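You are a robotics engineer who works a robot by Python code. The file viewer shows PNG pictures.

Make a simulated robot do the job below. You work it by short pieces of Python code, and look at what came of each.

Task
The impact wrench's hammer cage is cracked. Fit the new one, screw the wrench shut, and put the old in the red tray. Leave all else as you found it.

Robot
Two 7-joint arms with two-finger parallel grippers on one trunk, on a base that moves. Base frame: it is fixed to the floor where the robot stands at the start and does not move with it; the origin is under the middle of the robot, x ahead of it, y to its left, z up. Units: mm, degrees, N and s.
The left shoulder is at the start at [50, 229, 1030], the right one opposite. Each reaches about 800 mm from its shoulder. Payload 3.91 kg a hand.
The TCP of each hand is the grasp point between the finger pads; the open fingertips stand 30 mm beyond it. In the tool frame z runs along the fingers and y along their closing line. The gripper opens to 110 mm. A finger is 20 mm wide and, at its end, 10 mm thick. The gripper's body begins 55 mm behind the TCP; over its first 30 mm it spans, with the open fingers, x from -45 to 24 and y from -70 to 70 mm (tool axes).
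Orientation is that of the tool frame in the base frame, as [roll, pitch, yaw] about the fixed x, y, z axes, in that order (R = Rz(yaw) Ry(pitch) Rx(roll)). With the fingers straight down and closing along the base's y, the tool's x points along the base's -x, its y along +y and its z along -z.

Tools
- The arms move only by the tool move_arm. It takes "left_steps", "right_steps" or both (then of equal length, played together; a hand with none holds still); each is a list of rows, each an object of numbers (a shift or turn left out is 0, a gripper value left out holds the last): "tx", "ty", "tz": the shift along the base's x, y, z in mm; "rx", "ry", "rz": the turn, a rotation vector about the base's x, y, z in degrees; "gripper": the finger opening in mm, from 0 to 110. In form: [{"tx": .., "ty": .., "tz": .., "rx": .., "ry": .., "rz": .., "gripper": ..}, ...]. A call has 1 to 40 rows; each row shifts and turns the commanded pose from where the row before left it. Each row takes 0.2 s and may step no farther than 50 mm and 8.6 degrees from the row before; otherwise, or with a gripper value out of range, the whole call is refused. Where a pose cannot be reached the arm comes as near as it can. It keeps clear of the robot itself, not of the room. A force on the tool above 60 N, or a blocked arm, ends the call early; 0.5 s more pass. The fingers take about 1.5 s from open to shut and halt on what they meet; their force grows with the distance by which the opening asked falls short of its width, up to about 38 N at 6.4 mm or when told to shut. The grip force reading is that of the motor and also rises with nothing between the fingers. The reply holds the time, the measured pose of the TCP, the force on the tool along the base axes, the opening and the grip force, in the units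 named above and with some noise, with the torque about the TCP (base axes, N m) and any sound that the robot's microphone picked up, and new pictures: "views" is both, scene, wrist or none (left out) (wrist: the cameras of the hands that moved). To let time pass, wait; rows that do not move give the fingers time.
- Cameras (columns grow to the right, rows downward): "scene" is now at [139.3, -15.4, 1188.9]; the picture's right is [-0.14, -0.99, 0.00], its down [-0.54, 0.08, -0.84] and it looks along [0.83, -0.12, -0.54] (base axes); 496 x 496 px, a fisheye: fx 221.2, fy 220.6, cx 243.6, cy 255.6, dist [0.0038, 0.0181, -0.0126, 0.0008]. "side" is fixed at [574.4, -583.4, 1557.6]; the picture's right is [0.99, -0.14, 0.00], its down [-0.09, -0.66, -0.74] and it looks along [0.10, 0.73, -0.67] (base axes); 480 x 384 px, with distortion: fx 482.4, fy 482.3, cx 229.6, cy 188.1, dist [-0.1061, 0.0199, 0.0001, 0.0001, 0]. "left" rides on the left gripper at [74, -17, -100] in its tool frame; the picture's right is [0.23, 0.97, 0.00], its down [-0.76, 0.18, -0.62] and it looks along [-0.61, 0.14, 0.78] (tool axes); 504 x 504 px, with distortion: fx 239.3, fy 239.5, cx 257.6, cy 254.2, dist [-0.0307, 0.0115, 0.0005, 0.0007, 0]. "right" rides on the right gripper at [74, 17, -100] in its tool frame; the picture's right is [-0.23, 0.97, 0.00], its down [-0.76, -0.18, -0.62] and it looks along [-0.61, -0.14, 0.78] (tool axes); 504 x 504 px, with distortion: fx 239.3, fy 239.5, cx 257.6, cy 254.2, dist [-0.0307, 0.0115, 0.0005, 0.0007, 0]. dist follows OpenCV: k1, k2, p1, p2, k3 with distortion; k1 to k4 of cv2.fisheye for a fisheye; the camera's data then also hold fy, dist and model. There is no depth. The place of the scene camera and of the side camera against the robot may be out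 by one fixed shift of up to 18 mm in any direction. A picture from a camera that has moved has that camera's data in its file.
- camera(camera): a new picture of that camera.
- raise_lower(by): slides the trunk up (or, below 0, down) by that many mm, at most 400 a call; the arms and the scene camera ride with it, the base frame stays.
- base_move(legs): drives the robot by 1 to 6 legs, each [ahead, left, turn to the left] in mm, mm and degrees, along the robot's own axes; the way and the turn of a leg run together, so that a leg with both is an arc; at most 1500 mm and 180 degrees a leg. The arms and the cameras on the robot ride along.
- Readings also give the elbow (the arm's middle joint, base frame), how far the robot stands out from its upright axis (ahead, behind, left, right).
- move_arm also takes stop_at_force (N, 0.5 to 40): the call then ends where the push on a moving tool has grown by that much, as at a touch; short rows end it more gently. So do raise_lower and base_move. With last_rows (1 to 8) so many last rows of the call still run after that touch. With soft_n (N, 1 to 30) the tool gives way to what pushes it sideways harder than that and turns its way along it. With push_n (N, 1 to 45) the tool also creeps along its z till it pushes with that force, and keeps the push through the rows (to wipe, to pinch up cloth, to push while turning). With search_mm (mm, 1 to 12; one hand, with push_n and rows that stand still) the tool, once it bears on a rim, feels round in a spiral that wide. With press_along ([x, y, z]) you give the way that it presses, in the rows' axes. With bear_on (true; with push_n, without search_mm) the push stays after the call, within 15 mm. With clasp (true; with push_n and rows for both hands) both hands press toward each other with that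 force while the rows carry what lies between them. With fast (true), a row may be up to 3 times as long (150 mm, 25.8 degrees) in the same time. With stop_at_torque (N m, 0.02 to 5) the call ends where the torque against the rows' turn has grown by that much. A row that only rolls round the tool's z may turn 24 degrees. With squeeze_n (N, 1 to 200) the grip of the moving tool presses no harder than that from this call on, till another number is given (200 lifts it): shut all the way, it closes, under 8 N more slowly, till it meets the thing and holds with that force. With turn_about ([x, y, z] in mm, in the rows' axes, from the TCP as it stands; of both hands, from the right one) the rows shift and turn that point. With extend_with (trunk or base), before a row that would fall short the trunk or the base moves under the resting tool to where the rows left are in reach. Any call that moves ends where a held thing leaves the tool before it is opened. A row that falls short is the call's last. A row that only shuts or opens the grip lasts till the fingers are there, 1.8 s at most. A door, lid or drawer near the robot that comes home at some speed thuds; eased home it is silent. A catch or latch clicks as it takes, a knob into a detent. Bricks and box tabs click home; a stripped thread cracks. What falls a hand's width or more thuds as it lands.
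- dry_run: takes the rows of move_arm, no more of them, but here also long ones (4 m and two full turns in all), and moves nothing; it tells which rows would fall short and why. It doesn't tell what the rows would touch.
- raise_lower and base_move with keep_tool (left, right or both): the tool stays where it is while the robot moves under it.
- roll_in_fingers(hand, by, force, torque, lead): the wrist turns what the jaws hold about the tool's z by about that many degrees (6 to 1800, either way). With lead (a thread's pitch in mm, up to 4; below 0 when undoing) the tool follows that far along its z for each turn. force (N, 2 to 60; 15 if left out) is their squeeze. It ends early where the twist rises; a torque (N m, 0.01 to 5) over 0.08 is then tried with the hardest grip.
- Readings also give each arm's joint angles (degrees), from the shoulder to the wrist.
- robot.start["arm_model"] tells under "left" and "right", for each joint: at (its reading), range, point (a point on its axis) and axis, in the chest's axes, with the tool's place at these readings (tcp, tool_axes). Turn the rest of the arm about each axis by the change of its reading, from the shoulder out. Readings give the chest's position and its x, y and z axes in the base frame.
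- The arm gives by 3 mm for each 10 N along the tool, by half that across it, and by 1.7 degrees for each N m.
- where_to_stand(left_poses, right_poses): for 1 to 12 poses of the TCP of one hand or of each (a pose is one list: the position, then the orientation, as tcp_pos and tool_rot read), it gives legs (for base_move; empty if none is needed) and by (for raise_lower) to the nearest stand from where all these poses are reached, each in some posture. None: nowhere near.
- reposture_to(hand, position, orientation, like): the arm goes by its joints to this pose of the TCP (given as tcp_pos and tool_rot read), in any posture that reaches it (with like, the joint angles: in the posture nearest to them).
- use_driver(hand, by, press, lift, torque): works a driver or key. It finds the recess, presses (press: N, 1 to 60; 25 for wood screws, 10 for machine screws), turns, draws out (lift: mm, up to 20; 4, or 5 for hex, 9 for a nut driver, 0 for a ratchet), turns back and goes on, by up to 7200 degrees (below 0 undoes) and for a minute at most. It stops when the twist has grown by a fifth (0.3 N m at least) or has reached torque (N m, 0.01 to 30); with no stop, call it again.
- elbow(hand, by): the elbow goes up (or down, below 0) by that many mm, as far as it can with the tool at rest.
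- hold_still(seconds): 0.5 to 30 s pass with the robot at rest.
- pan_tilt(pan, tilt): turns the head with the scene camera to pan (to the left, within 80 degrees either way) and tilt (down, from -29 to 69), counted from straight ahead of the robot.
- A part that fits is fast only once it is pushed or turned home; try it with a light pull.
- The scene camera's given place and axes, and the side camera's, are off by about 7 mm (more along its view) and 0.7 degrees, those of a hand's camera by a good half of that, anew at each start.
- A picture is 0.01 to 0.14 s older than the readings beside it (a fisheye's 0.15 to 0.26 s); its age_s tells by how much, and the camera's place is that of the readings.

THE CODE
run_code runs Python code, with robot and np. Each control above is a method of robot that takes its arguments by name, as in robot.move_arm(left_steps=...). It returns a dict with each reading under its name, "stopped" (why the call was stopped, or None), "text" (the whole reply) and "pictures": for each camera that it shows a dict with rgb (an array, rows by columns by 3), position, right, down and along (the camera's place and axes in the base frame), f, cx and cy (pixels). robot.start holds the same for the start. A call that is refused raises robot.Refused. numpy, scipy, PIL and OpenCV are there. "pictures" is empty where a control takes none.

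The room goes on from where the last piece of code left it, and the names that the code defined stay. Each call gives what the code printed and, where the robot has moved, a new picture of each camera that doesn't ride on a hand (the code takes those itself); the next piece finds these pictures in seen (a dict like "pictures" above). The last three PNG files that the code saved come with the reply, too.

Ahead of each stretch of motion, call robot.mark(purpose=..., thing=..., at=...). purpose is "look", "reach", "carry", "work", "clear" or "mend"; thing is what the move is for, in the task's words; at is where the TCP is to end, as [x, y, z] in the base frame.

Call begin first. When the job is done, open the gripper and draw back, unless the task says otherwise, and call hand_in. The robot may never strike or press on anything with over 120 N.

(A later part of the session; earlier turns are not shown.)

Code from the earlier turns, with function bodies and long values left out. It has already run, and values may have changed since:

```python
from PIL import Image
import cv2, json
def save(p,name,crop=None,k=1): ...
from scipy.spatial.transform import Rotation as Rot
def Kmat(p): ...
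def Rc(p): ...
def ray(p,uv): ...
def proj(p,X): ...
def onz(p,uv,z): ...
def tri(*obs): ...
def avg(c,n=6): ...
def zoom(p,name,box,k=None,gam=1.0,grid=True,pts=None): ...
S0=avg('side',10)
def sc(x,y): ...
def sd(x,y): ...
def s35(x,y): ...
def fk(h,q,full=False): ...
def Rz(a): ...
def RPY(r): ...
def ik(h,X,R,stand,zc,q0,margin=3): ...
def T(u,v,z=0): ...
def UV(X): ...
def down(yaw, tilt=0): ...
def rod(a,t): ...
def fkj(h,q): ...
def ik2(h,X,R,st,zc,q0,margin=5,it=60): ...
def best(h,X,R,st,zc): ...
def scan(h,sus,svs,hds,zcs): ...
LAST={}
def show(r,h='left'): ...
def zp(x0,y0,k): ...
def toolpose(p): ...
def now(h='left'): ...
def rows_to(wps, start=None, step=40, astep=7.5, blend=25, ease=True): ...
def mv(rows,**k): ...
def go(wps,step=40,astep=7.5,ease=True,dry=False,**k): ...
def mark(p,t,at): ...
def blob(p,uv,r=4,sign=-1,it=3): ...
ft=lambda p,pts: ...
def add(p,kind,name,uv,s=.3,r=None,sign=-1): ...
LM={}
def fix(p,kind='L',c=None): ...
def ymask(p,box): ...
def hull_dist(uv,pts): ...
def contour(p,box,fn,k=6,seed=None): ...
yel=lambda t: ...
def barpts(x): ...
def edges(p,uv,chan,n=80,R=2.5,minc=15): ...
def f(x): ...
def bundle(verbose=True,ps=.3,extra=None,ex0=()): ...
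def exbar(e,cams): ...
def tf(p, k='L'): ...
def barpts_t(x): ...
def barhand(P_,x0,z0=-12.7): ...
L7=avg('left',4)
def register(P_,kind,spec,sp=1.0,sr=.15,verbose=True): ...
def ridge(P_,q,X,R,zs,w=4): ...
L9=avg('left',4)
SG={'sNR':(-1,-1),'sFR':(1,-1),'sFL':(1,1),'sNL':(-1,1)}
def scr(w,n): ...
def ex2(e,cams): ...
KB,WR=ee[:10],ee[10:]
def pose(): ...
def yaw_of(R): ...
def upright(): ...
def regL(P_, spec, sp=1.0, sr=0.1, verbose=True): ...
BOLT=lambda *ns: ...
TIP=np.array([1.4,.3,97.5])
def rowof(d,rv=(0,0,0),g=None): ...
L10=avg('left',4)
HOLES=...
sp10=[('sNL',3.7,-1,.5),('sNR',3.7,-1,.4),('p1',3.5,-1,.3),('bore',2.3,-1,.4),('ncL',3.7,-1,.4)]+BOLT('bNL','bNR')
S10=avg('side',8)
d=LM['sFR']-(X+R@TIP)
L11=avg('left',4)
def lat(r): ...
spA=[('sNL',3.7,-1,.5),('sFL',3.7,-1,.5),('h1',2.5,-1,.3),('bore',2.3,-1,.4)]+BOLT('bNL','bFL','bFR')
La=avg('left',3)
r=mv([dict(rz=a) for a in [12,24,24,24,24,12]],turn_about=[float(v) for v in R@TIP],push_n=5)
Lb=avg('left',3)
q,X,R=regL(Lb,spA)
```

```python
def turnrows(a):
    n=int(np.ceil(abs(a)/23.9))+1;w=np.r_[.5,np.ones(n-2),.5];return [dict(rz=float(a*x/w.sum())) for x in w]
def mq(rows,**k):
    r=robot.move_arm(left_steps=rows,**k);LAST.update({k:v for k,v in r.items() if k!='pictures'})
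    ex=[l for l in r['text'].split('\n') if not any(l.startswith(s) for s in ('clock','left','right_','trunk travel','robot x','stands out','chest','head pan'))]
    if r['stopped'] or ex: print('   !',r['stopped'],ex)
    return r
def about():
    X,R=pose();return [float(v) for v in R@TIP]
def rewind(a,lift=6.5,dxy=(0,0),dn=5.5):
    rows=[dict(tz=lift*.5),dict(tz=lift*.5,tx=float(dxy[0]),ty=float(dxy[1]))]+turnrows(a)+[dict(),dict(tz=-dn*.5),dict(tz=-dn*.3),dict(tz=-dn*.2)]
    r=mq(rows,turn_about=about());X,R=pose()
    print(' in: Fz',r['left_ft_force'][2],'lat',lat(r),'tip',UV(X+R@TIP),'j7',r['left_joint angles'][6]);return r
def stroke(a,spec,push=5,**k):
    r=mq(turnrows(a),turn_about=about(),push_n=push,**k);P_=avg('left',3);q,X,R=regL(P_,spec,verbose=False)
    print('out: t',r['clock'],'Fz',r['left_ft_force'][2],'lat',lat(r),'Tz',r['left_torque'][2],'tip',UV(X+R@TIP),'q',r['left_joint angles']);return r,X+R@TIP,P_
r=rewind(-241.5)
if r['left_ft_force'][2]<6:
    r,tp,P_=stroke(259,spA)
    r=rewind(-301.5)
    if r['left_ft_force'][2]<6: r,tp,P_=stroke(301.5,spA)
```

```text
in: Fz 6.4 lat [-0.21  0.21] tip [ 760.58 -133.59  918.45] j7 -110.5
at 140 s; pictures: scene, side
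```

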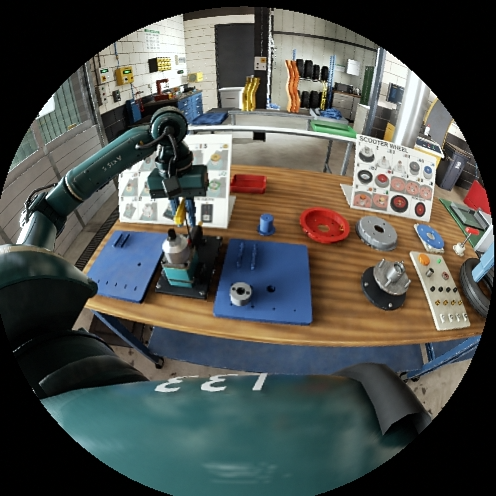

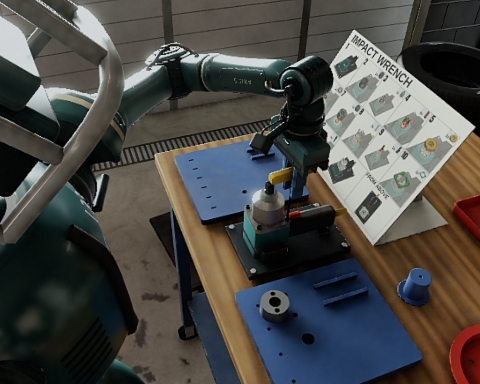

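```python
L12=avg('left',4);q,X,R=regL(L12,sp10);print(UV(X),Rot.from_matrix(R).as_euler('xyz',degrees=True),'tip',UV(X+R@TIP));print(LAST['text'])
```

```text
regL [-1.63 -0.05 -0.06 -0.01  0.    0.02] {'sNL': [0.2, 0.0], 'sNR': [-0.1, -0.1], 'p1': [0.1, 0.0], 'bore': [0.0, 0.1], 'ncL': [0.0, -0.1], 'bNL': [-0.9, 0.0], 'bNR': [0.0, -0.3]}
[ 761.37 -133.93 1015.73] [-180.     -0.01 -161.92] tip [ 759.93 -133.8   918.23]
clock: 140.3
left_tcp_pos: [772.5, 21.2, 1015.4]
left_tool_rot: [180.0, -0.1, -161.8]
left_ft_force: [-0.6, 0.4, 6.4]
left_torque: [0.02, 0.02, -0.01]
left_gripper_width: 17.1
left_grip_force: 38.0
left_joint angles: [67.0, 66.9, -53.2, 115.8, -91.3, 107.8, -110.5]
left_elbow: [580.0, 230.1, 1115.0]
right_tcp_pos: [702.3, -585.5, 1132.8]
right_tool_rot: [-179.9, 0.0, 174.6]
right_ft_force: [-0.6, 1.5, 0.8]
right_torque: [0.01, 0.01, 0.03]
right_gripper_width: 110.1
right_grip_force: 0.0
right_joint angles: [-19.1, 129.0, 32.8, 111.7, -53.0, 83.9, -142.6]
right_elbow: [441.6, -731.4, 1341.1]
left joints allow a turn about the tool's z of: [60.0, -280.0]
trunk travel left (down, up): [-374.0, 129.0]
robot x, y, heading: [352.6, -256.3, -5.7]
stands out: [442.0, 295.0, 578.0, 538.0]
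chest position: [350.8, -257.1, 1156.3]
chest axes: [[0.9955, -0.0953, 0.0006], [0.0953, 0.9955, 0.0004], [-0.0006, -0.0003, 1.0]]
head pan, tilt: [25.0, 48.0]
at 140 s; pictures: none, as the robot has not moved
```

```python
def about():
    X,R=pose();return [float(v) for v in down(yaw_of(R))@TIP]
def where(spec):
    P_=avg('left',3);q,X,R=regL(P_,spec,verbose=False);return X+R@TIP,X,R,P_
d=LM['sFR']-(X+R@TIP)
r=mq([dict(tz=2.8),dict(tx=d[0],ty=d[1]),dict(),dict(tz=-1.8),dict(tz=-1)])
tp,X,R,P_=where(sp10);print(r['left_ft_force'],lat(r),UV(tp))
```

```text
[-1.1, 0.2, 1.9] [-0.41 -0.31] [ 759.05 -135.07  916.88]
at 142 s; pictures: scene, side
```

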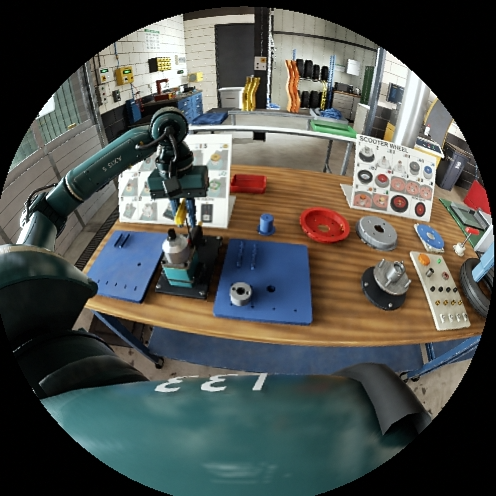

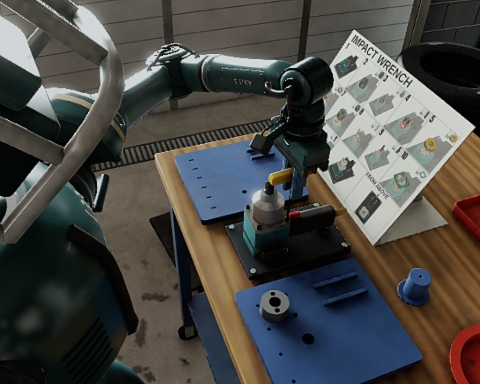

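```python
def cycle(name,zb,back,fwd,sp0,sp1,lift=6.8,push=5,**k):
    # zb: last known socket-bottom height of the tip
    r=mq([dict(tz=lift*.5),dict(tz=lift*.5)]+turnrows(back),turn_about=about())
    tp,X,R,P_=where(sp0);d=LM[name]-tp;dz=zb+.3-tp[2]
    r=mq([dict(tx=d[0],ty=d[1]),dict(tz=dz*.3),dict(tz=dz*.4),dict(tz=dz*.3)])
    t2=where(sp0)[0]
    print(' hover err',UV(-d)[:2],'z',tp[2].round(1),'| in: Fz',r['left_ft_force'][2],'lat',lat(r),'err',UV(t2-LM[name])[:2],'z',t2[2].round(2),'j7',r['left_joint angles'][6])
    return stroke(fwd,sp1,push,**k)
r,tp,P_=stroke(259,spA)
spB=[('sNL',3.7,-1,.5),('sNR',3.7,-1,.4),('bore',2.3,-1,.4)]+BOLT('bNL','bNR')
zoom(P_,'l.png',(0,0,504,330),k=2,pts=proj(fix(P_),np.array(list(LM.values()))))
r=mq([dict(tz=3.4),dict(tz=3.4)]+turnrows(-301.5),turn_about=about())
L13=avg('left',3);print(LAST['left_joint angles'])
zoom(L13,'l2.png',(0,0,504,330),k=2,pts=proj(fix(L13),np.array(list(LM.values()))))
```

```text
out: t 144.7 Fz 5.3 lat [-0.41 -0.41] Tz 0.0 tip [ 758.91 -135.09  915.17] q [62.6, 65.3, -48.2, 116.5, -92.9, 109.9, 149.1]
[68.3, 67.0, -54.8, 116.0, -90.7, 107.3, -152.3]
at 149 s; pictures: scene, side, l.png, l2.png
```

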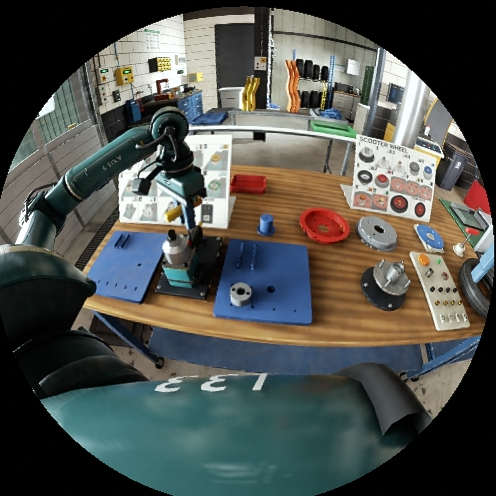

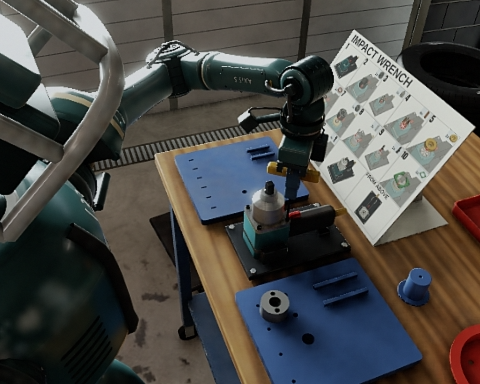

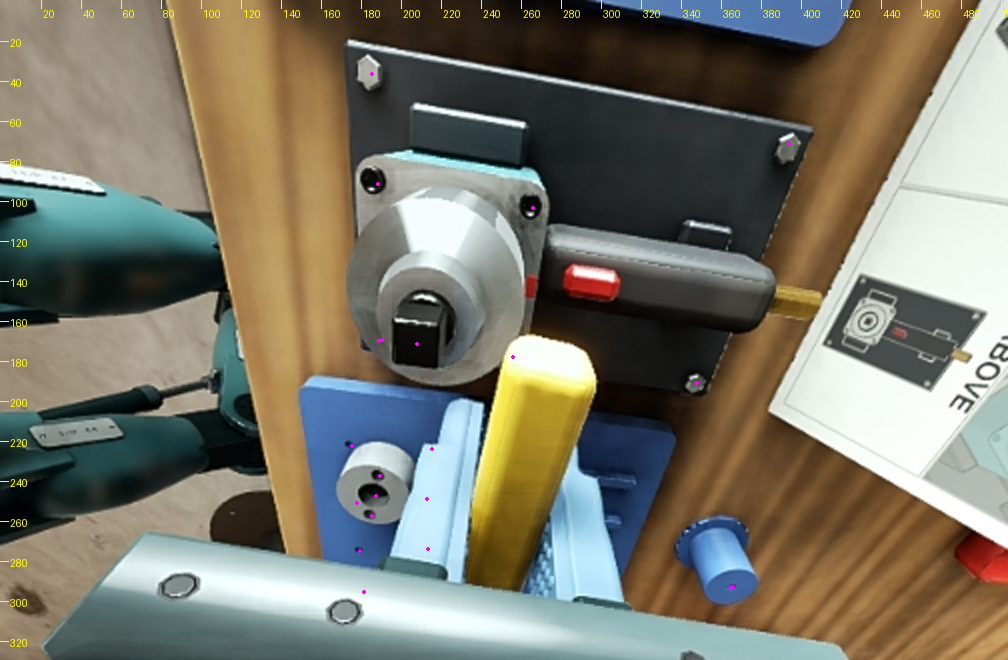

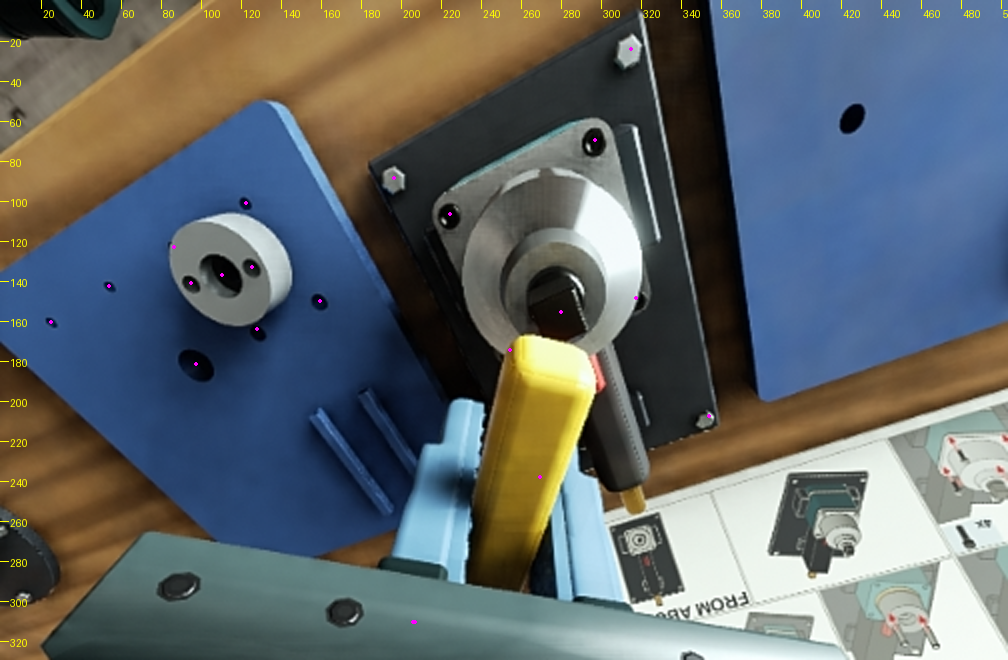

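```python
OCC={'cage':('cyl',LM['nc'][:2].copy(),25,835,864),'body':('box',WR[:2],35.5,830,913),'nose':('cyl',WR[:2],30.5,913,952),'cone':('cyl',WR[:2],24,952,960),'neck':('cyl',WR[:2],16,960,977),'anvil':('cyl',WR[:2],9.5,977,992),
 'handle':('box2',T(815,-106)[:2],(55,17),850,905)}
OWN={'nc':'cage','ncL':'cage','ncR':'cage'}
HAND=[np.array([[0,296],[72,262],[186,276],[205,222],[222,196],[246,198],[252,165],[290,168],[301,185],[294,228],[303,238],[318,300],[425,318],[504,400],[504,504],[0,504]],np.float32)]
def visible(q,x,rad,own=None):
    ring=x+np.array([[np.cos(t),np.sin(t),0] for t in np.linspace(0,2*np.pi,8,endpoint=False)])*rad
    uv=proj(q,ring)
    if (x-q['position'])@q['along']<20 or uv.min()<3 or uv.max()>500:return False
    if any(cv2.pointPolygonTest(h,(float(u),float(v)),False)>=0 for u,v in uv for h in HAND):return False
    ts=np.linspace(.01,.8,160)[:,None,None];pts=(ring+(q['position']-ring)*ts).reshape(-1,3)
    for k,(ty,c,r,z0,z1) in OCC.items():
        if k==own:continue
        d=pts[:,:2]-c;m=(pts[:,2]>z0)&(pts[:,2]<z1)
        if ty=='cyl':m&=np.linalg.norm(d,axis=1)<r
        else:m&=(np.abs(d@Rz(WR[3])[:2,:2])<np.array(r)).all(1)
        if m.any():return False
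    return True
ALL={n:(n,r,s,g) for n,r,s,g in HOLES+[('nc',9.5,-1,.5),('ncL',3.7,-1,.4),('ncR',3.7,-1,.4),('bore',2.3,-1,.5)]+[(n,3.7,-1,.45) for n in SG]+BOLT('bNL','bNR','bFL','bFR')}
SKIP={'sFR'}
def autospec(P_):
    q=fix(P_);return [v for n,v in ALL.items() if n not in SKIP and visible(q,LM[n],v[1]+(1.2 if n[0]=='s' else 2.2),OWN.get(n))]
def where(spec=None,verbose=False):
    P_=avg('left',3);q,X,R=regL(P_,autospec(P_),verbose=verbose);return X+R@TIP,X,R,P_
for p in(L9,L10,La,P_,L13):
    q,X,R=regL(p,autospec(p));print('   tip',UV(X+R@TIP))
```

```text
regL [ 0.87  0.75  0.13 -0.   -0.01 -0.03] {'h1': [-0.1, -0.0], 'bore': [0.2, -0.2], 'sFL': [0.1, -0.3], 'sNL': [-0.0, 0.1], 'bNL': [-0.2, 0.1], 'bFL': [0.2, 1.6], 'bFR': [0.5, 0.3]}
   tip [ 758.06 -135.82  921.47]
regL [-0.04  1.61  0.44  0.01 -0.04  0.01] {'p1': [0.2, 0.3], 'ncL': [-0.1, -0.2], 'bore': [-0.1, 0.4], 'sNR': [0.1, -0.0], 'bNL': [-0.6, 0.1], 'bNR': [-0.0, -0.6]}
   tip [ 758.55 -136.69  922.16]
regL [-0.34 -1.12 -0.2  -0.01  0.02 -0.03] {'h3': [-0.1, -0.0], 'p1': [-0.1, -0.0], 'p2': [-0.3, 2.0], 'big': [0.3, 0.0], 'nc': [0.5, -0.3], 'ncL': [0.1, -0.0], 'ncR': [0.1, -0.2], 'bNR': [0.7, 0.4], 'bFL': [0.1, -0.7]}
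   tip [ 758.46 -134.73  914.54]
regL [ 1.35 -0.44 -0.67 -0.05 -0.04  0.  ] {'h1': [0.2, -0.1], 'ncL': [-0.0, 0.1], 'ncR': [0.5, 0.4], 'bore': [-0.9, 0.3], 'sFL': [-0.0, -0.6], 'sNL': [-0.0, 0.0], 'bNL': [-0.0, -0.1], 'bFL': [-0.6, 2.7], 'bFR': [0.7, -0.5]}
   tip [ 759.03 -135.03  915.36]
regL [-0.61  0.42  0.03 -0.06 -0.03  0.02] {'h1': [0.4, 0.0], 'h3': [0.0, -0.2], 'h4': [-0.1, -0.1], 'p1': [0.1, 0.1], 'big': [-0.5, 0.5], 'nc': [-1.3, 1.5], 'ncL': [0.1, -0.1], 'ncR': [0.1, 0.1], 'sNR': [0.1, -0.4], 'sNL': [-0.1, -0.2], 'bNL': [-0.6, 0.4], 'bNR': [-0.4, 0.3], 'bFL': [0.7, -1.6]}
   tip [ 758.98 -134.9   918.9 ]
at 149 s; pictures: none, as the robot has not moved
```

```python
SKIP|={'bFL','nc','p2'}
def setin(name,zb):
    tp,X,R,P_=where();d=LM[name]-tp;dz=zb-.3-tp[2]
    r=mq([dict(tx=d[0],ty=d[1]),dict(tz=dz*.3),dict(tz=dz*.4),dict(tz=dz*.3)])
    t2=where()[0]
    print(' hover err',UV(-d)[:2],'z',tp[2].round(1),'| in: Fz',r['left_ft_force'][2],'lat',lat(r),'err',UV(t2-LM[name])[:2],'z',t2[2].round(2),'j7',r['left_joint angles'][6]);return r,t2
def stroke(a,push=5,**k):
    r=mq(turnrows(a),turn_about=about(),push_n=push,**k);tp,X,R,P_=where()
    print('out: t',r['clock'],'Fz',r['left_ft_force'][2],'lat',lat(r),'Tz',r['left_torque'][2],'tip',UV(tp),'q',r['left_joint angles']);return r,tp,P_
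def wind(a,lift=8): return mq([dict(tz=lift*.5),dict(tz=lift*.5)]+turnrows(a),turn_about=about())
zb=915.3
for i in range(3):
    if i: wind(-301.5)
    r,t2=setin('sFR',zb)
    if t2[2]>zb+2: print('not in');break
    r,tp,P_=stroke(301.5);zb=tp[2]
```

```text
hover err [0.23 0.36] z 918.8 | in: Fz -0.3 lat [-0.41 -0.51] err [0.51 0.26] z 915.42 j7 -153.0
out: t 153.3 Fz 3.7 lat [-1.85 -0.1 ] Tz 0.01 tip [ 759.01 -134.84  915.23] q [62.7, 65.4, -48.7, 116.5, -92.9, 109.4, 149.0]
 hover err [0.9  0.64] z 921.0 | in: Fz -0.2 lat [0.1 0.1] err [ 0.59 -0.47] z 915.59 j7 -152.2
out: t 161.7 Fz 4.8 lat [-0.92 -0.21] Tz -0.01 tip [ 759.07 -135.18  915.31] q [61.1, 64.4, -46.4, 116.4, -93.6, 111.0, 149.3]
 hover err [0.11 0.03] z 921.7 | in: Fz 1.8 lat [-0.51 -0.41] err [0.07 0.36] z 915.03 j7 -152.8
out: t 169.9 Fz 4.1 lat [-0.62  0.  ] Tz 0.02 tip [ 759.24 -134.78  915.53] q [61.2, 65.1, -46.9, 116.5, -93.3, 109.9, 148.8]
at 170 s; pictures: scene, side
```

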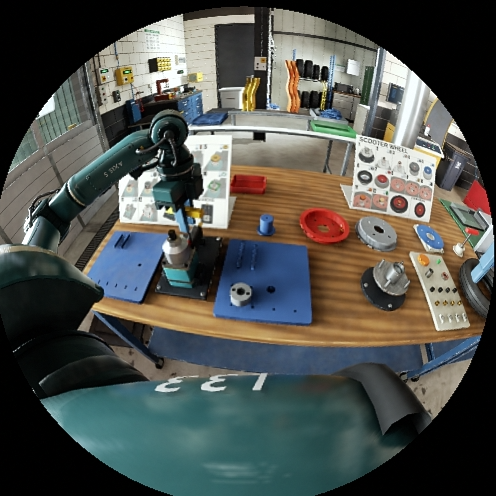

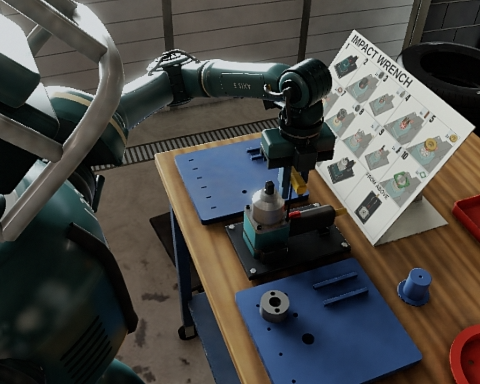

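```python
def hop(a,b,turn,ztip,lift=9):
    tp,X,R,P_=where();c=WR[:2]
    an=lambda n:np.arctan2(*(LM[n][:2]-c)[::-1])
    a0=an(a);da=(an(b)-a0+np.pi)%(2*np.pi)-np.pi
    tr=[t['rz'] for t in turnrows(turn)] if abs(turn)>100 else [turn/6]*6
    n=len(tr);rows=[dict(tz=lift*.5),dict(tz=lift*.5)];pp=np.r_[tp[:2],tp[2]-1.3+lift];z0=pp[2]
    Rt=down(yaw_of(R));
    for i,t in enumerate(tr):
        s=(i+1)/n;s=s*s*(3-2*s);rad=WR[4]*2**.5+3*np.sin(np.pi*s)
        p=np.r_[c+rad*np.array([np.cos(a0+da*s),np.sin(a0+da*s)]),z0+(ztip-z0)*s];rows.append(rowof(p-pp,(0,0,t)));pp=p
    return mq(rows,turn_about=about(),fast=True)
mark('work','screw',LM['sNR']+[0,0,105])
r=hop('sFR','sNR',-300,923);show(r)
SKIP|={'sNR'}
tp,X,R,L14=where(verbose=True);print(UV(tp),UV(LM['sNR']))
S14=avg('side',10)
zoom(L14,'l.png',(0,0,504,330),k=2,pts=proj(fix(L14),np.array(list(LM.values()))))
A=np.hstack([cv2.resize(S_['rgb'][208:230,276:298],None,fx=24,fy=24,interpolation=cv2.INTER_CUBIC) for S_ in(S0,S14)]);Image.fromarray((255*(A/255.)**.5).astype(np.uint8)).save('cmp.png')
```

```text
stop: None | t 173.4 | pos [716.8, 5.5, 1018.0] uv [ 703.5 -137.5 1018. ] rot [179.8, -0.3, 156.9] F [-0.3, 0.5, -1.4] Tq [-0.04, -0.01, -0.01] w 17.1 gf 38.4 q [64.9, 71.5, -50.7, 128.5, -86.5, 107.0, -142.8]
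  > left joints allow a turn about the tool's z of: [30.0, -310.0]
regL [-0.51  0.12  0.28 -0.07 -0.02 -0.08] {'h1': [0.3, -0.2], 'h3': [-0.1, -0.2], 'h4': [-0.1, -0.0], 'p1': [0.2, 0.0], 'big': [-0.1, 0.5], 'ncL': [-0.0, -0.1], 'ncR': [-0.0, 0.1], 'sNL': [0.2, -0.2], 'bNL': [-1.4, 1.1], 'bNR': [-1.1, 1.7]}
[ 702.67 -136.66  920.55] [ 702.89 -136.32  915.23]
at 173 s; pictures: scene, side, l.png, cmp.png
```

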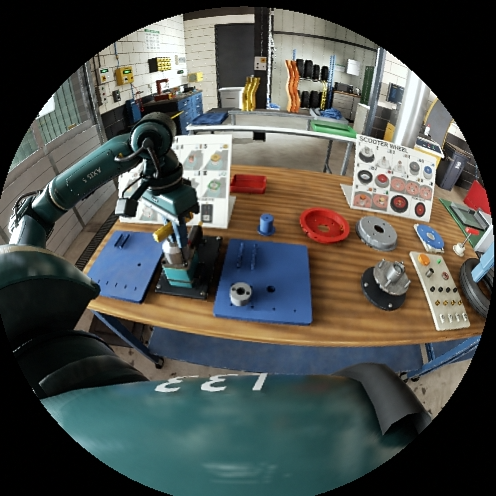

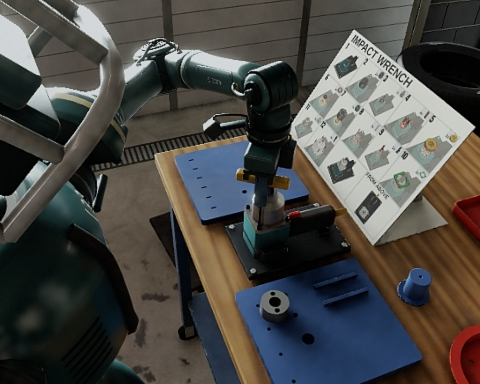

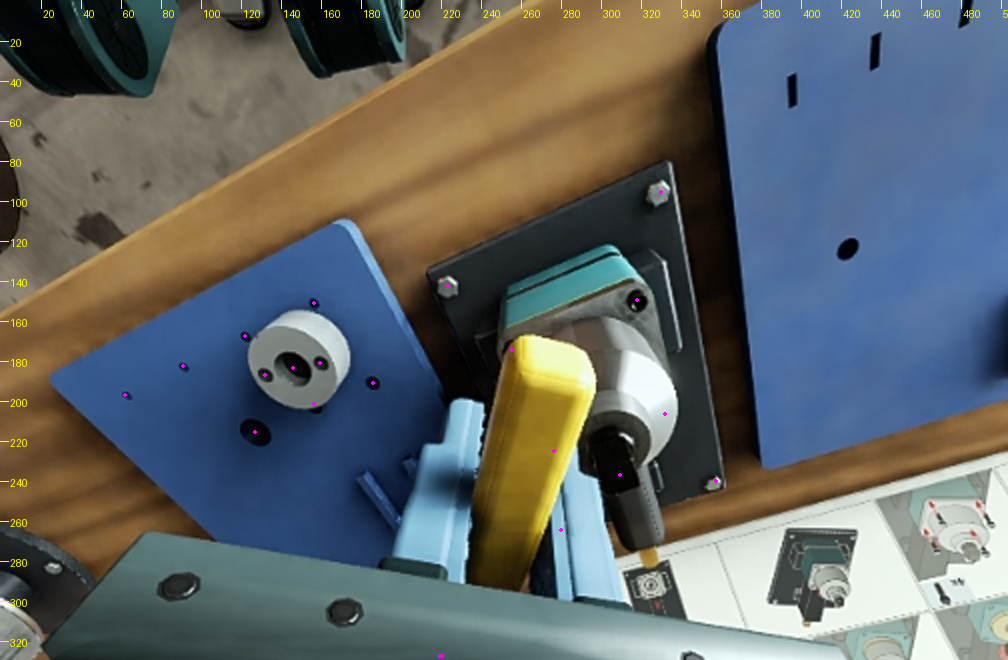

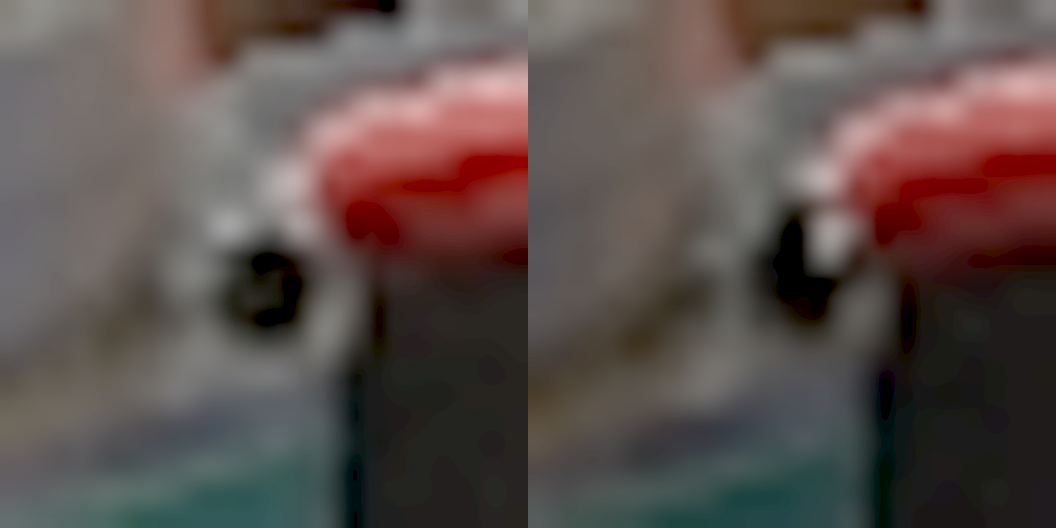

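```python
for p in(L7,L9,L10,L13,L14): print(barhand(p,[0.5,0.2,-12.7,0,0,0]))
r,t2=setin('sNR',914.5)
```

```text
(array([  0.66,   0.29, -12.71,   0.68,   0.04,  -0.24]), np.float64(0.3172092844022081))
(array([  0.7 ,   0.47, -12.72,   1.71,   0.03,  -0.45]), np.float64(0.44054038742777724))
(array([  0.72,   0.31, -12.72,   1.08,   0.04,  -0.1 ]), np.float64(0.3862461173417604))
(array([  0.8 ,   0.38, -12.71,   0.86,   0.06,  -0.31]), np.float64(0.3991169343892828))
(array([  0.76,   0.3 , -12.71,   0.92,   0.03,  -0.09]), np.float64(0.33335800712135666))
 hover err [-0.23 -0.34] z 920.6 | in: Fz -0.7 lat [0.31 0.  ] err [ 0.14 -0.52] z 915.54 j7 -142.8
at 175 s; pictures: scene, side
```

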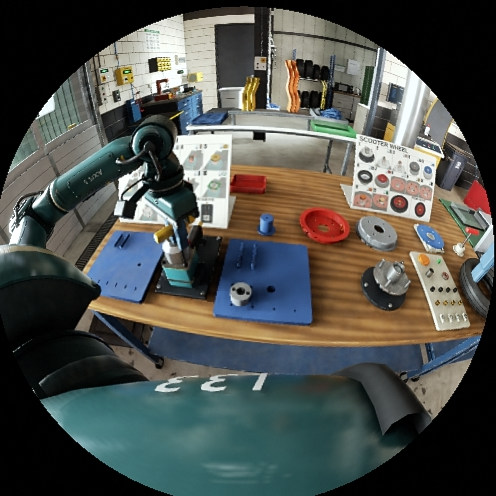

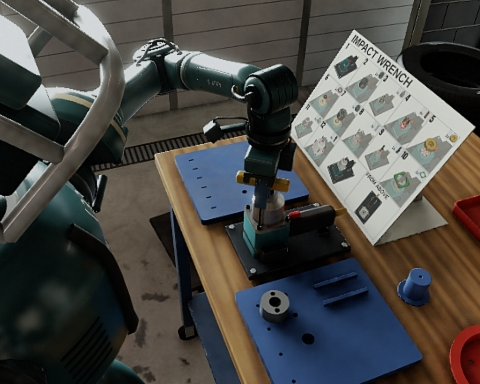

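```python
tp,X,R,_=where();d=LM['sNR']-tp
r=mq([dict(tx=d[0],ty=d[1],tz=-.5)]+[dict(tz=-1)]*5,stop_at_force=3)
tp,X,R,_=where();print(r['left_ft_force'],lat(r),UV(tp),UV(tp-LM['sNR']))
```

```text
! stopped in row 6 (left hand): the force on the tool changed by as much as was asked; the commanded pose now lies on the row's line, as far along as the tool got ["stopped in row 6 (left hand): the force on the tool changed by as much as was asked; the commanded pose now lies on the row's line, as far along as the tool got"]
[-0.4, -0.4, -0.9] [ 0.1  -0.51] [ 703.17 -136.21  911.84] [ 0.28  0.11 -3.4 ]
at 176 s; pictures: scene, side
```

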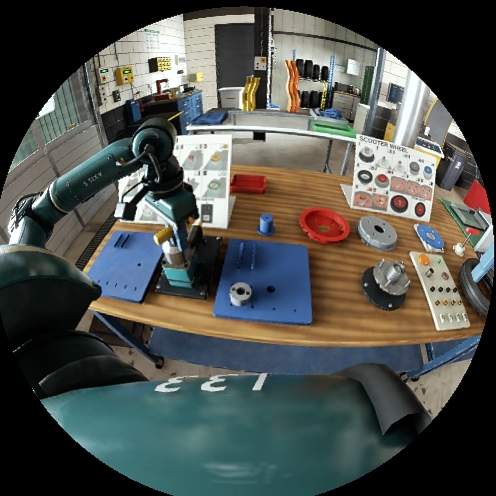

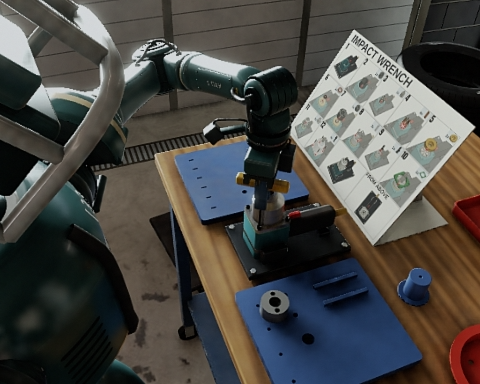

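```python
r=mq([dict()]*2+[dict(rz=5)]*4,turn_about=about(),push_n=10,stop_at_torque=1.6)
tp,X,R,_=where();print(r['left_ft_force'],r['left_torque'],UV(tp),r['left_gripper_width'],r['left_joint angles'])
r=mq([dict(rz=8)]*6,turn_about=about(),push_n=10,stop_at_torque=1.6)
tp,X,R,P_=where();print(r['left_ft_force'],r['left_torque'],UV(tp),r['left_gripper_width'],r['left_joint angles'])
print(barhand(P_,[0.5,0.2,-12.7,0,0,0]))
```

```text
[-0.2, -0.7, 9.4] [-0.06, 0.07, 0.02] [ 702.89 -136.1   912.35] 17.1 [63.0, 72.4, -50.8, 128.9, -88.0, 105.1, -123.7]
[-1.2, -0.1, 10.0] [-0.02, 0.07, -0.02] [ 702.89 -136.29  911.37] 17.1 [62.5, 72.4, -50.2, 128.7, -87.9, 105.4, -75.8]
(array([  0.81,   0.28, -12.72,   1.11,   0.03,  -0.08]), np.float64(0.49476413485588017))
at 180 s; pictures: scene, side
```

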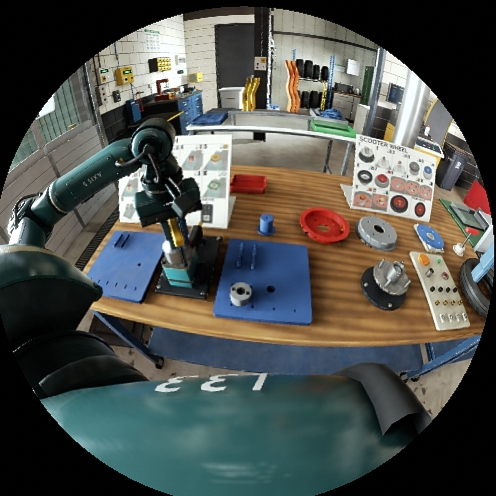

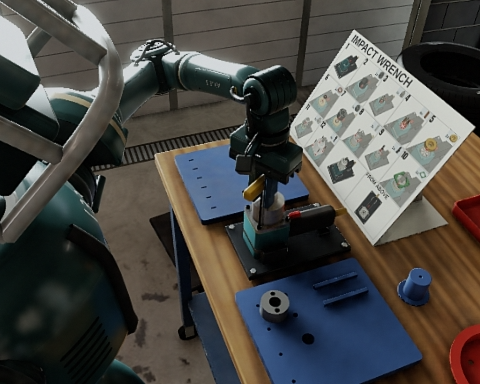

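```python
def sidecmp(name,k=20):
    S_=avg('side',8);u,v=proj(fix(S0,'S'),LM[name]).round().astype(int)
    A=np.hstack([cv2.resize(s['rgb'][v-12:v+10,u-11:u+11],None,fx=k,fy=k,interpolation=cv2.INTER_CUBIC) for s in(S0,S_)]);Image.fromarray((255*(A/255.)**.5).astype(np.uint8)).save('cmp.png')
r,tp,P_=stroke(225);zb=tp[2]
wind(-301.5);sidecmp('sNR')
r,t2=setin('sNR',zb)
r,tp,P_=stroke(301.5);zb=tp[2]
```

```text
out: t 182.5 Fz 4.7 lat [ 0.72 -0.1 ] Tz 0.0 tip [ 702.85 -136.09  912.8 ] q [60.7, 71.5, -47.9, 129.3, -88.2, 106.5, 150.0]
 hover err [-0.52  0.12] z 919.4 | in: Fz 2.5 lat [-0.41 -1.33] err [ 0.49 -0.  ] z 912.23 j7 -151.8
out: t 190.7 Fz 4.4 lat [-1.54 -0.72] Tz -0.03 tip [ 703.05 -135.95  913.17] q [56.1, 69.7, -42.1, 128.9, -88.8, 109.2, 149.9]
at 191 s; pictures: scene, side, cmp.png
```

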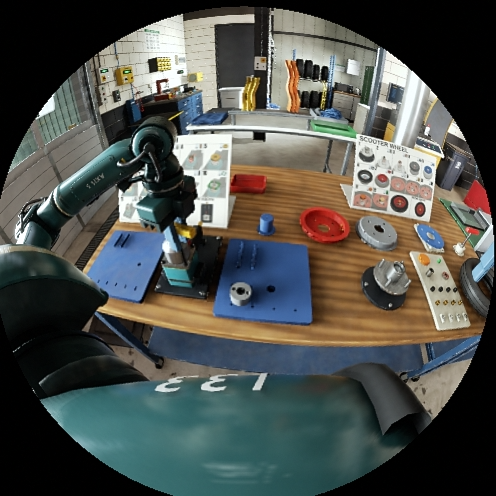

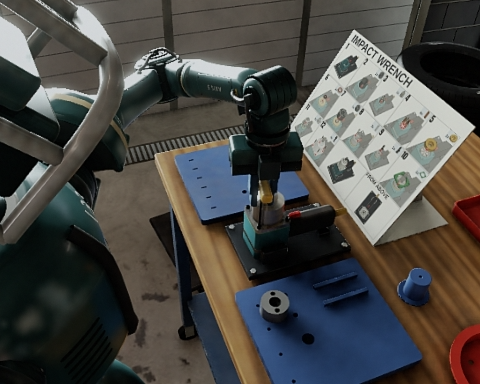

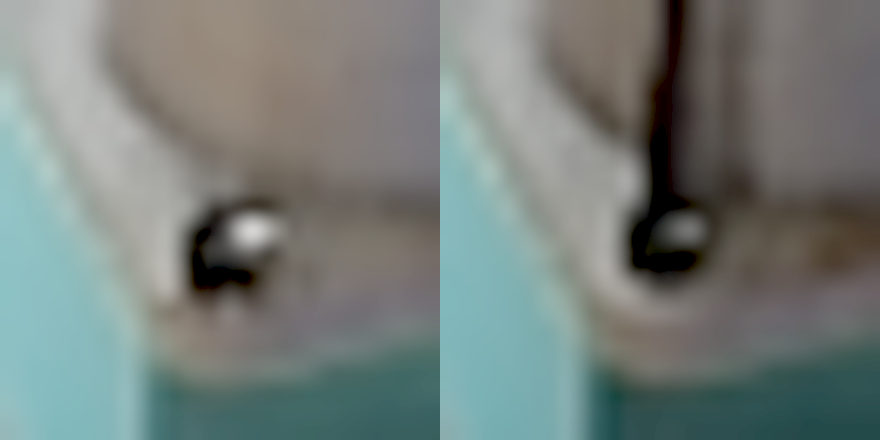

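```python
wind(-301.5)
r=robot.elbow(hand='left',by=120);show(r);print(r['left_elbow'])
for i in range(4):
    if i: wind(-301.5)
    r,t2=setin('sNR',zb)
    if t2[2]>zb+2: print('not in');break
    r,tp,P_=stroke(301.5);zb=tp[2]
```

```text
stop: None | t 196.7 | pos [717.9, 6.4, 1016.4] uv [ 704.8 -136.9 1016.4] rot [179.9, -0.2, 148.8] F [0.1, -0.4, -1.2] Tq [0.02, 0.02, -0.01] w 17.1 gf 38.5 q [137.5, 70.9, -132.0, 128.2, -76.5, 84.6, -154.5]
[538.5, 245.0, 1232.2]
 hover err [0.66 0.41] z 919.6 | in: Fz 0.0 lat [-1.54 -0.82] err [0.32 0.11] z 912.89 j7 -153.9
out: t 201.5 Fz 4.9 lat [-2.56  0.  ] Tz 0.0 tip [ 703.24 -135.91  913.8 ] q [118.8, 74.5, -112.5, 128.9, -80.8, 89.7, 148.4]
 hover err [2.17 0.91] z 919.5 | in: Fz 2.6 lat [1.74 1.23] err [-0.18  0.22] z 913.8 j7 -152.7
out: t 209.9 Fz 4.1 lat [1.13 0.41] Tz 0.01 tip [ 702.98 -136.    914.34] q [101.5, 75.9, -93.0, 129.7, -83.2, 94.3, 149.6]
 hover err [-1.28  0.07] z 920.3 | in: Fz 6.0 lat [-2.26  1.64] err [0.1  0.02] z 916.55 j7 -152.1
not in
at 215 s; pictures: scene, side
```

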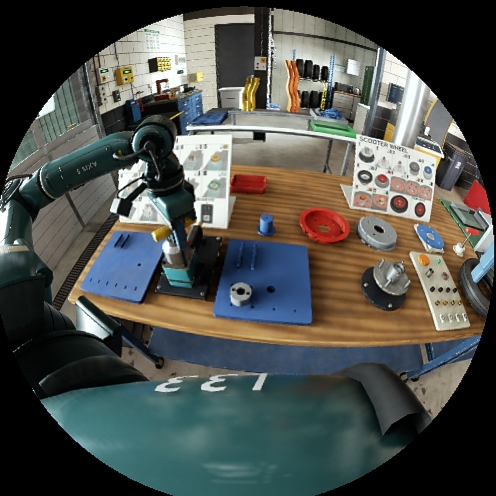

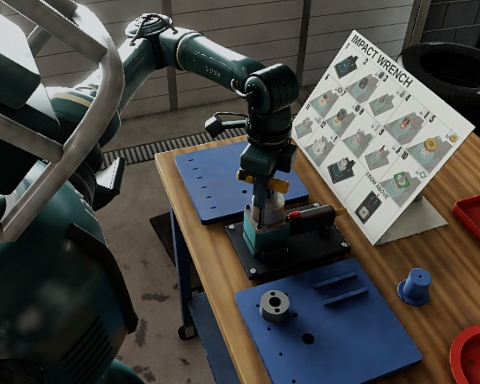

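```python
r,tp,P_=stroke(301.5);zb=tp[2]
for i in range(2):
    wind(-301.5)
    r,t2=setin('sNR',zb)
    if np.linalg.norm((t2-LM['sNR'])[:2])>1.2: print('off');break
    r,tp,P_=stroke(301.5);zb=min(tp[2],zb+1)
```

```text
out: t 218.2 Fz 5.7 lat [-2.26  1.64] Tz -0.02 tip [ 703.61 -135.96  915.18] q [87.2, 74.6, -77.4, 128.4, -84.2, 98.8, 149.9]
 hover err [ 1.07 -1.39] z 921.4 | in: Fz -0.8 lat [0.1 0.1] err [-0.71  0.19] z 915.77 j7 -151.7
out: t 226.8 Fz 3.9 lat [0.41 0.21] Tz 0.04 tip [ 702.83 -135.55  914.95] q [76.0, 74.4, -64.8, 129.1, -85.5, 101.5, 150.0]
 hover err [-0.7   0.01] z 921.2 | in: Fz 0.7 lat [0.21 0.  ] err [ 0.23 -0.13] z 914.6 j7 -151.7
out: t 235.1 Fz 3.8 lat [0.31 0.62] Tz -0.03 tip [ 702.88 -135.76  915.35] q [67.2, 73.0, -55.2, 129.5, -87.3, 104.2, 150.3]
at 235 s; pictures: scene, side
```

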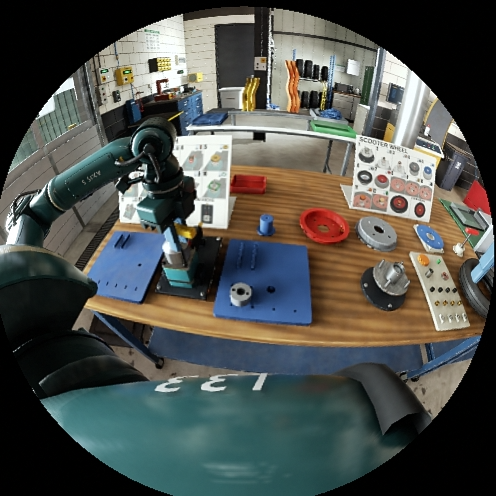

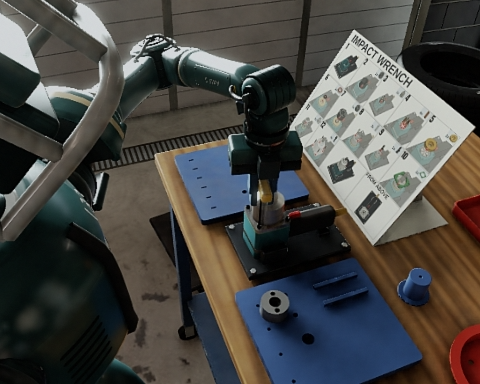

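```python
def undo(prev,name,n=6):
    mark('work','screw',LM[name]+[0,0,100])
    r=hop(prev,name,-301.5,921);SKIP.add(name)
    r,t2=setin(name,912.2)
    if np.linalg.norm((t2-LM[name])[:2])>1.2: print('off');return
    rows=[dict()]+[dict(rz=a) for a in(5,6,7,8,9,10,12,16)]+[dict(rz=23.85)]*9+[dict(rz=13.85)]
    r=mq(rows,turn_about=about(),push_n=8,stop_at_torque=1.6);tp,X,R,P_=where(verbose=True);print('first',r['left_ft_force'],r['left_torque'],UV(tp),r['left_joint angles']);zb=min(tp[2],912.9)
    if r['stopped']:return
    for i in range(n-1):
        wind(-301.5);r,t2=setin(name,zb)
        if np.linalg.norm((t2-LM[name])[:2])>1.2: print('off');return
        r,tp,P_=stroke(301.5);zb=min(tp[2],zb+1)
    return P_
for n in('sFR','sNR'):
    LM[n+'_up']=LM[n]+[0,0,2.5];ALL[n+'_up']=(n+'_up',4.2,-1,.8)
P_=undo('sNR','sNL')
if P_ is not None: zoom(P_,'l.png',(0,0,504,330),k=2,pts=proj(fix(P_),np.array(list(LM.values()))))
```

```text
hover err [-0.5  -0.23] z 919.8 | in: Fz 6.4 lat [-0.1  -0.41] err [ 0.91 -1.15] z 915.08 j7 -162.7
off
at 240 s; pictures: scene, side
```

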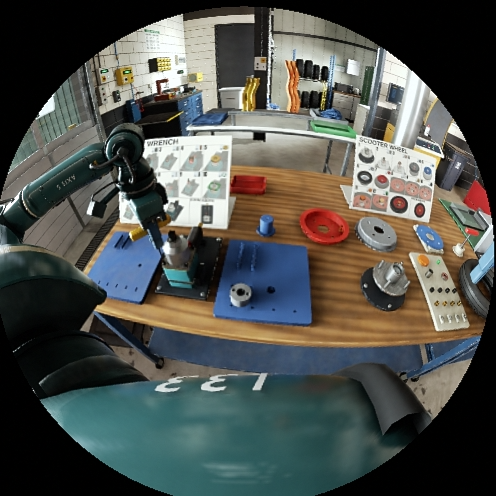

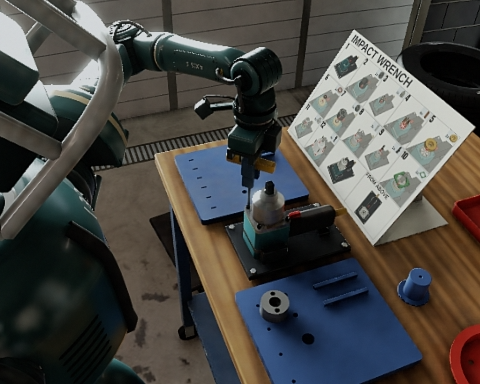

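```python
tp,X,R,P_=where(verbose=True);print(UV(tp-LM['sNL']),Rot.from_matrix(R).as_euler('xyz',degrees=True),LAST['left_joint angles'])
zoom(P_,'l.png',(0,0,504,330),k=2,pts=proj(fix(P_),np.array(list(LM.values()))))
```

```text
regL [ 0.54  0.4  -0.28 -0.09 -0.03 -0.03] {'h1': [0.4, -0.2], 'h3': [-0.1, -0.0], 'h4': [-0.2, 0.1], 'p1': [0.4, -0.1], 'big': [-0.3, 0.6], 'ncL': [-0.1, -0.1], 'ncR': [0.2, 0.0], 'bNL': [-3.2, 3.6], 'bNR': [-1.1, 2.0], 'sNR_up': [2.3, -2.3]}
[ 0.9  -1.13 -0.15] [179.99  -0.05 148.63] [58.3, 84.7, -48.1, 128.6, -85.7, 99.8, -162.7]
at 240 s; pictures: l.png
```

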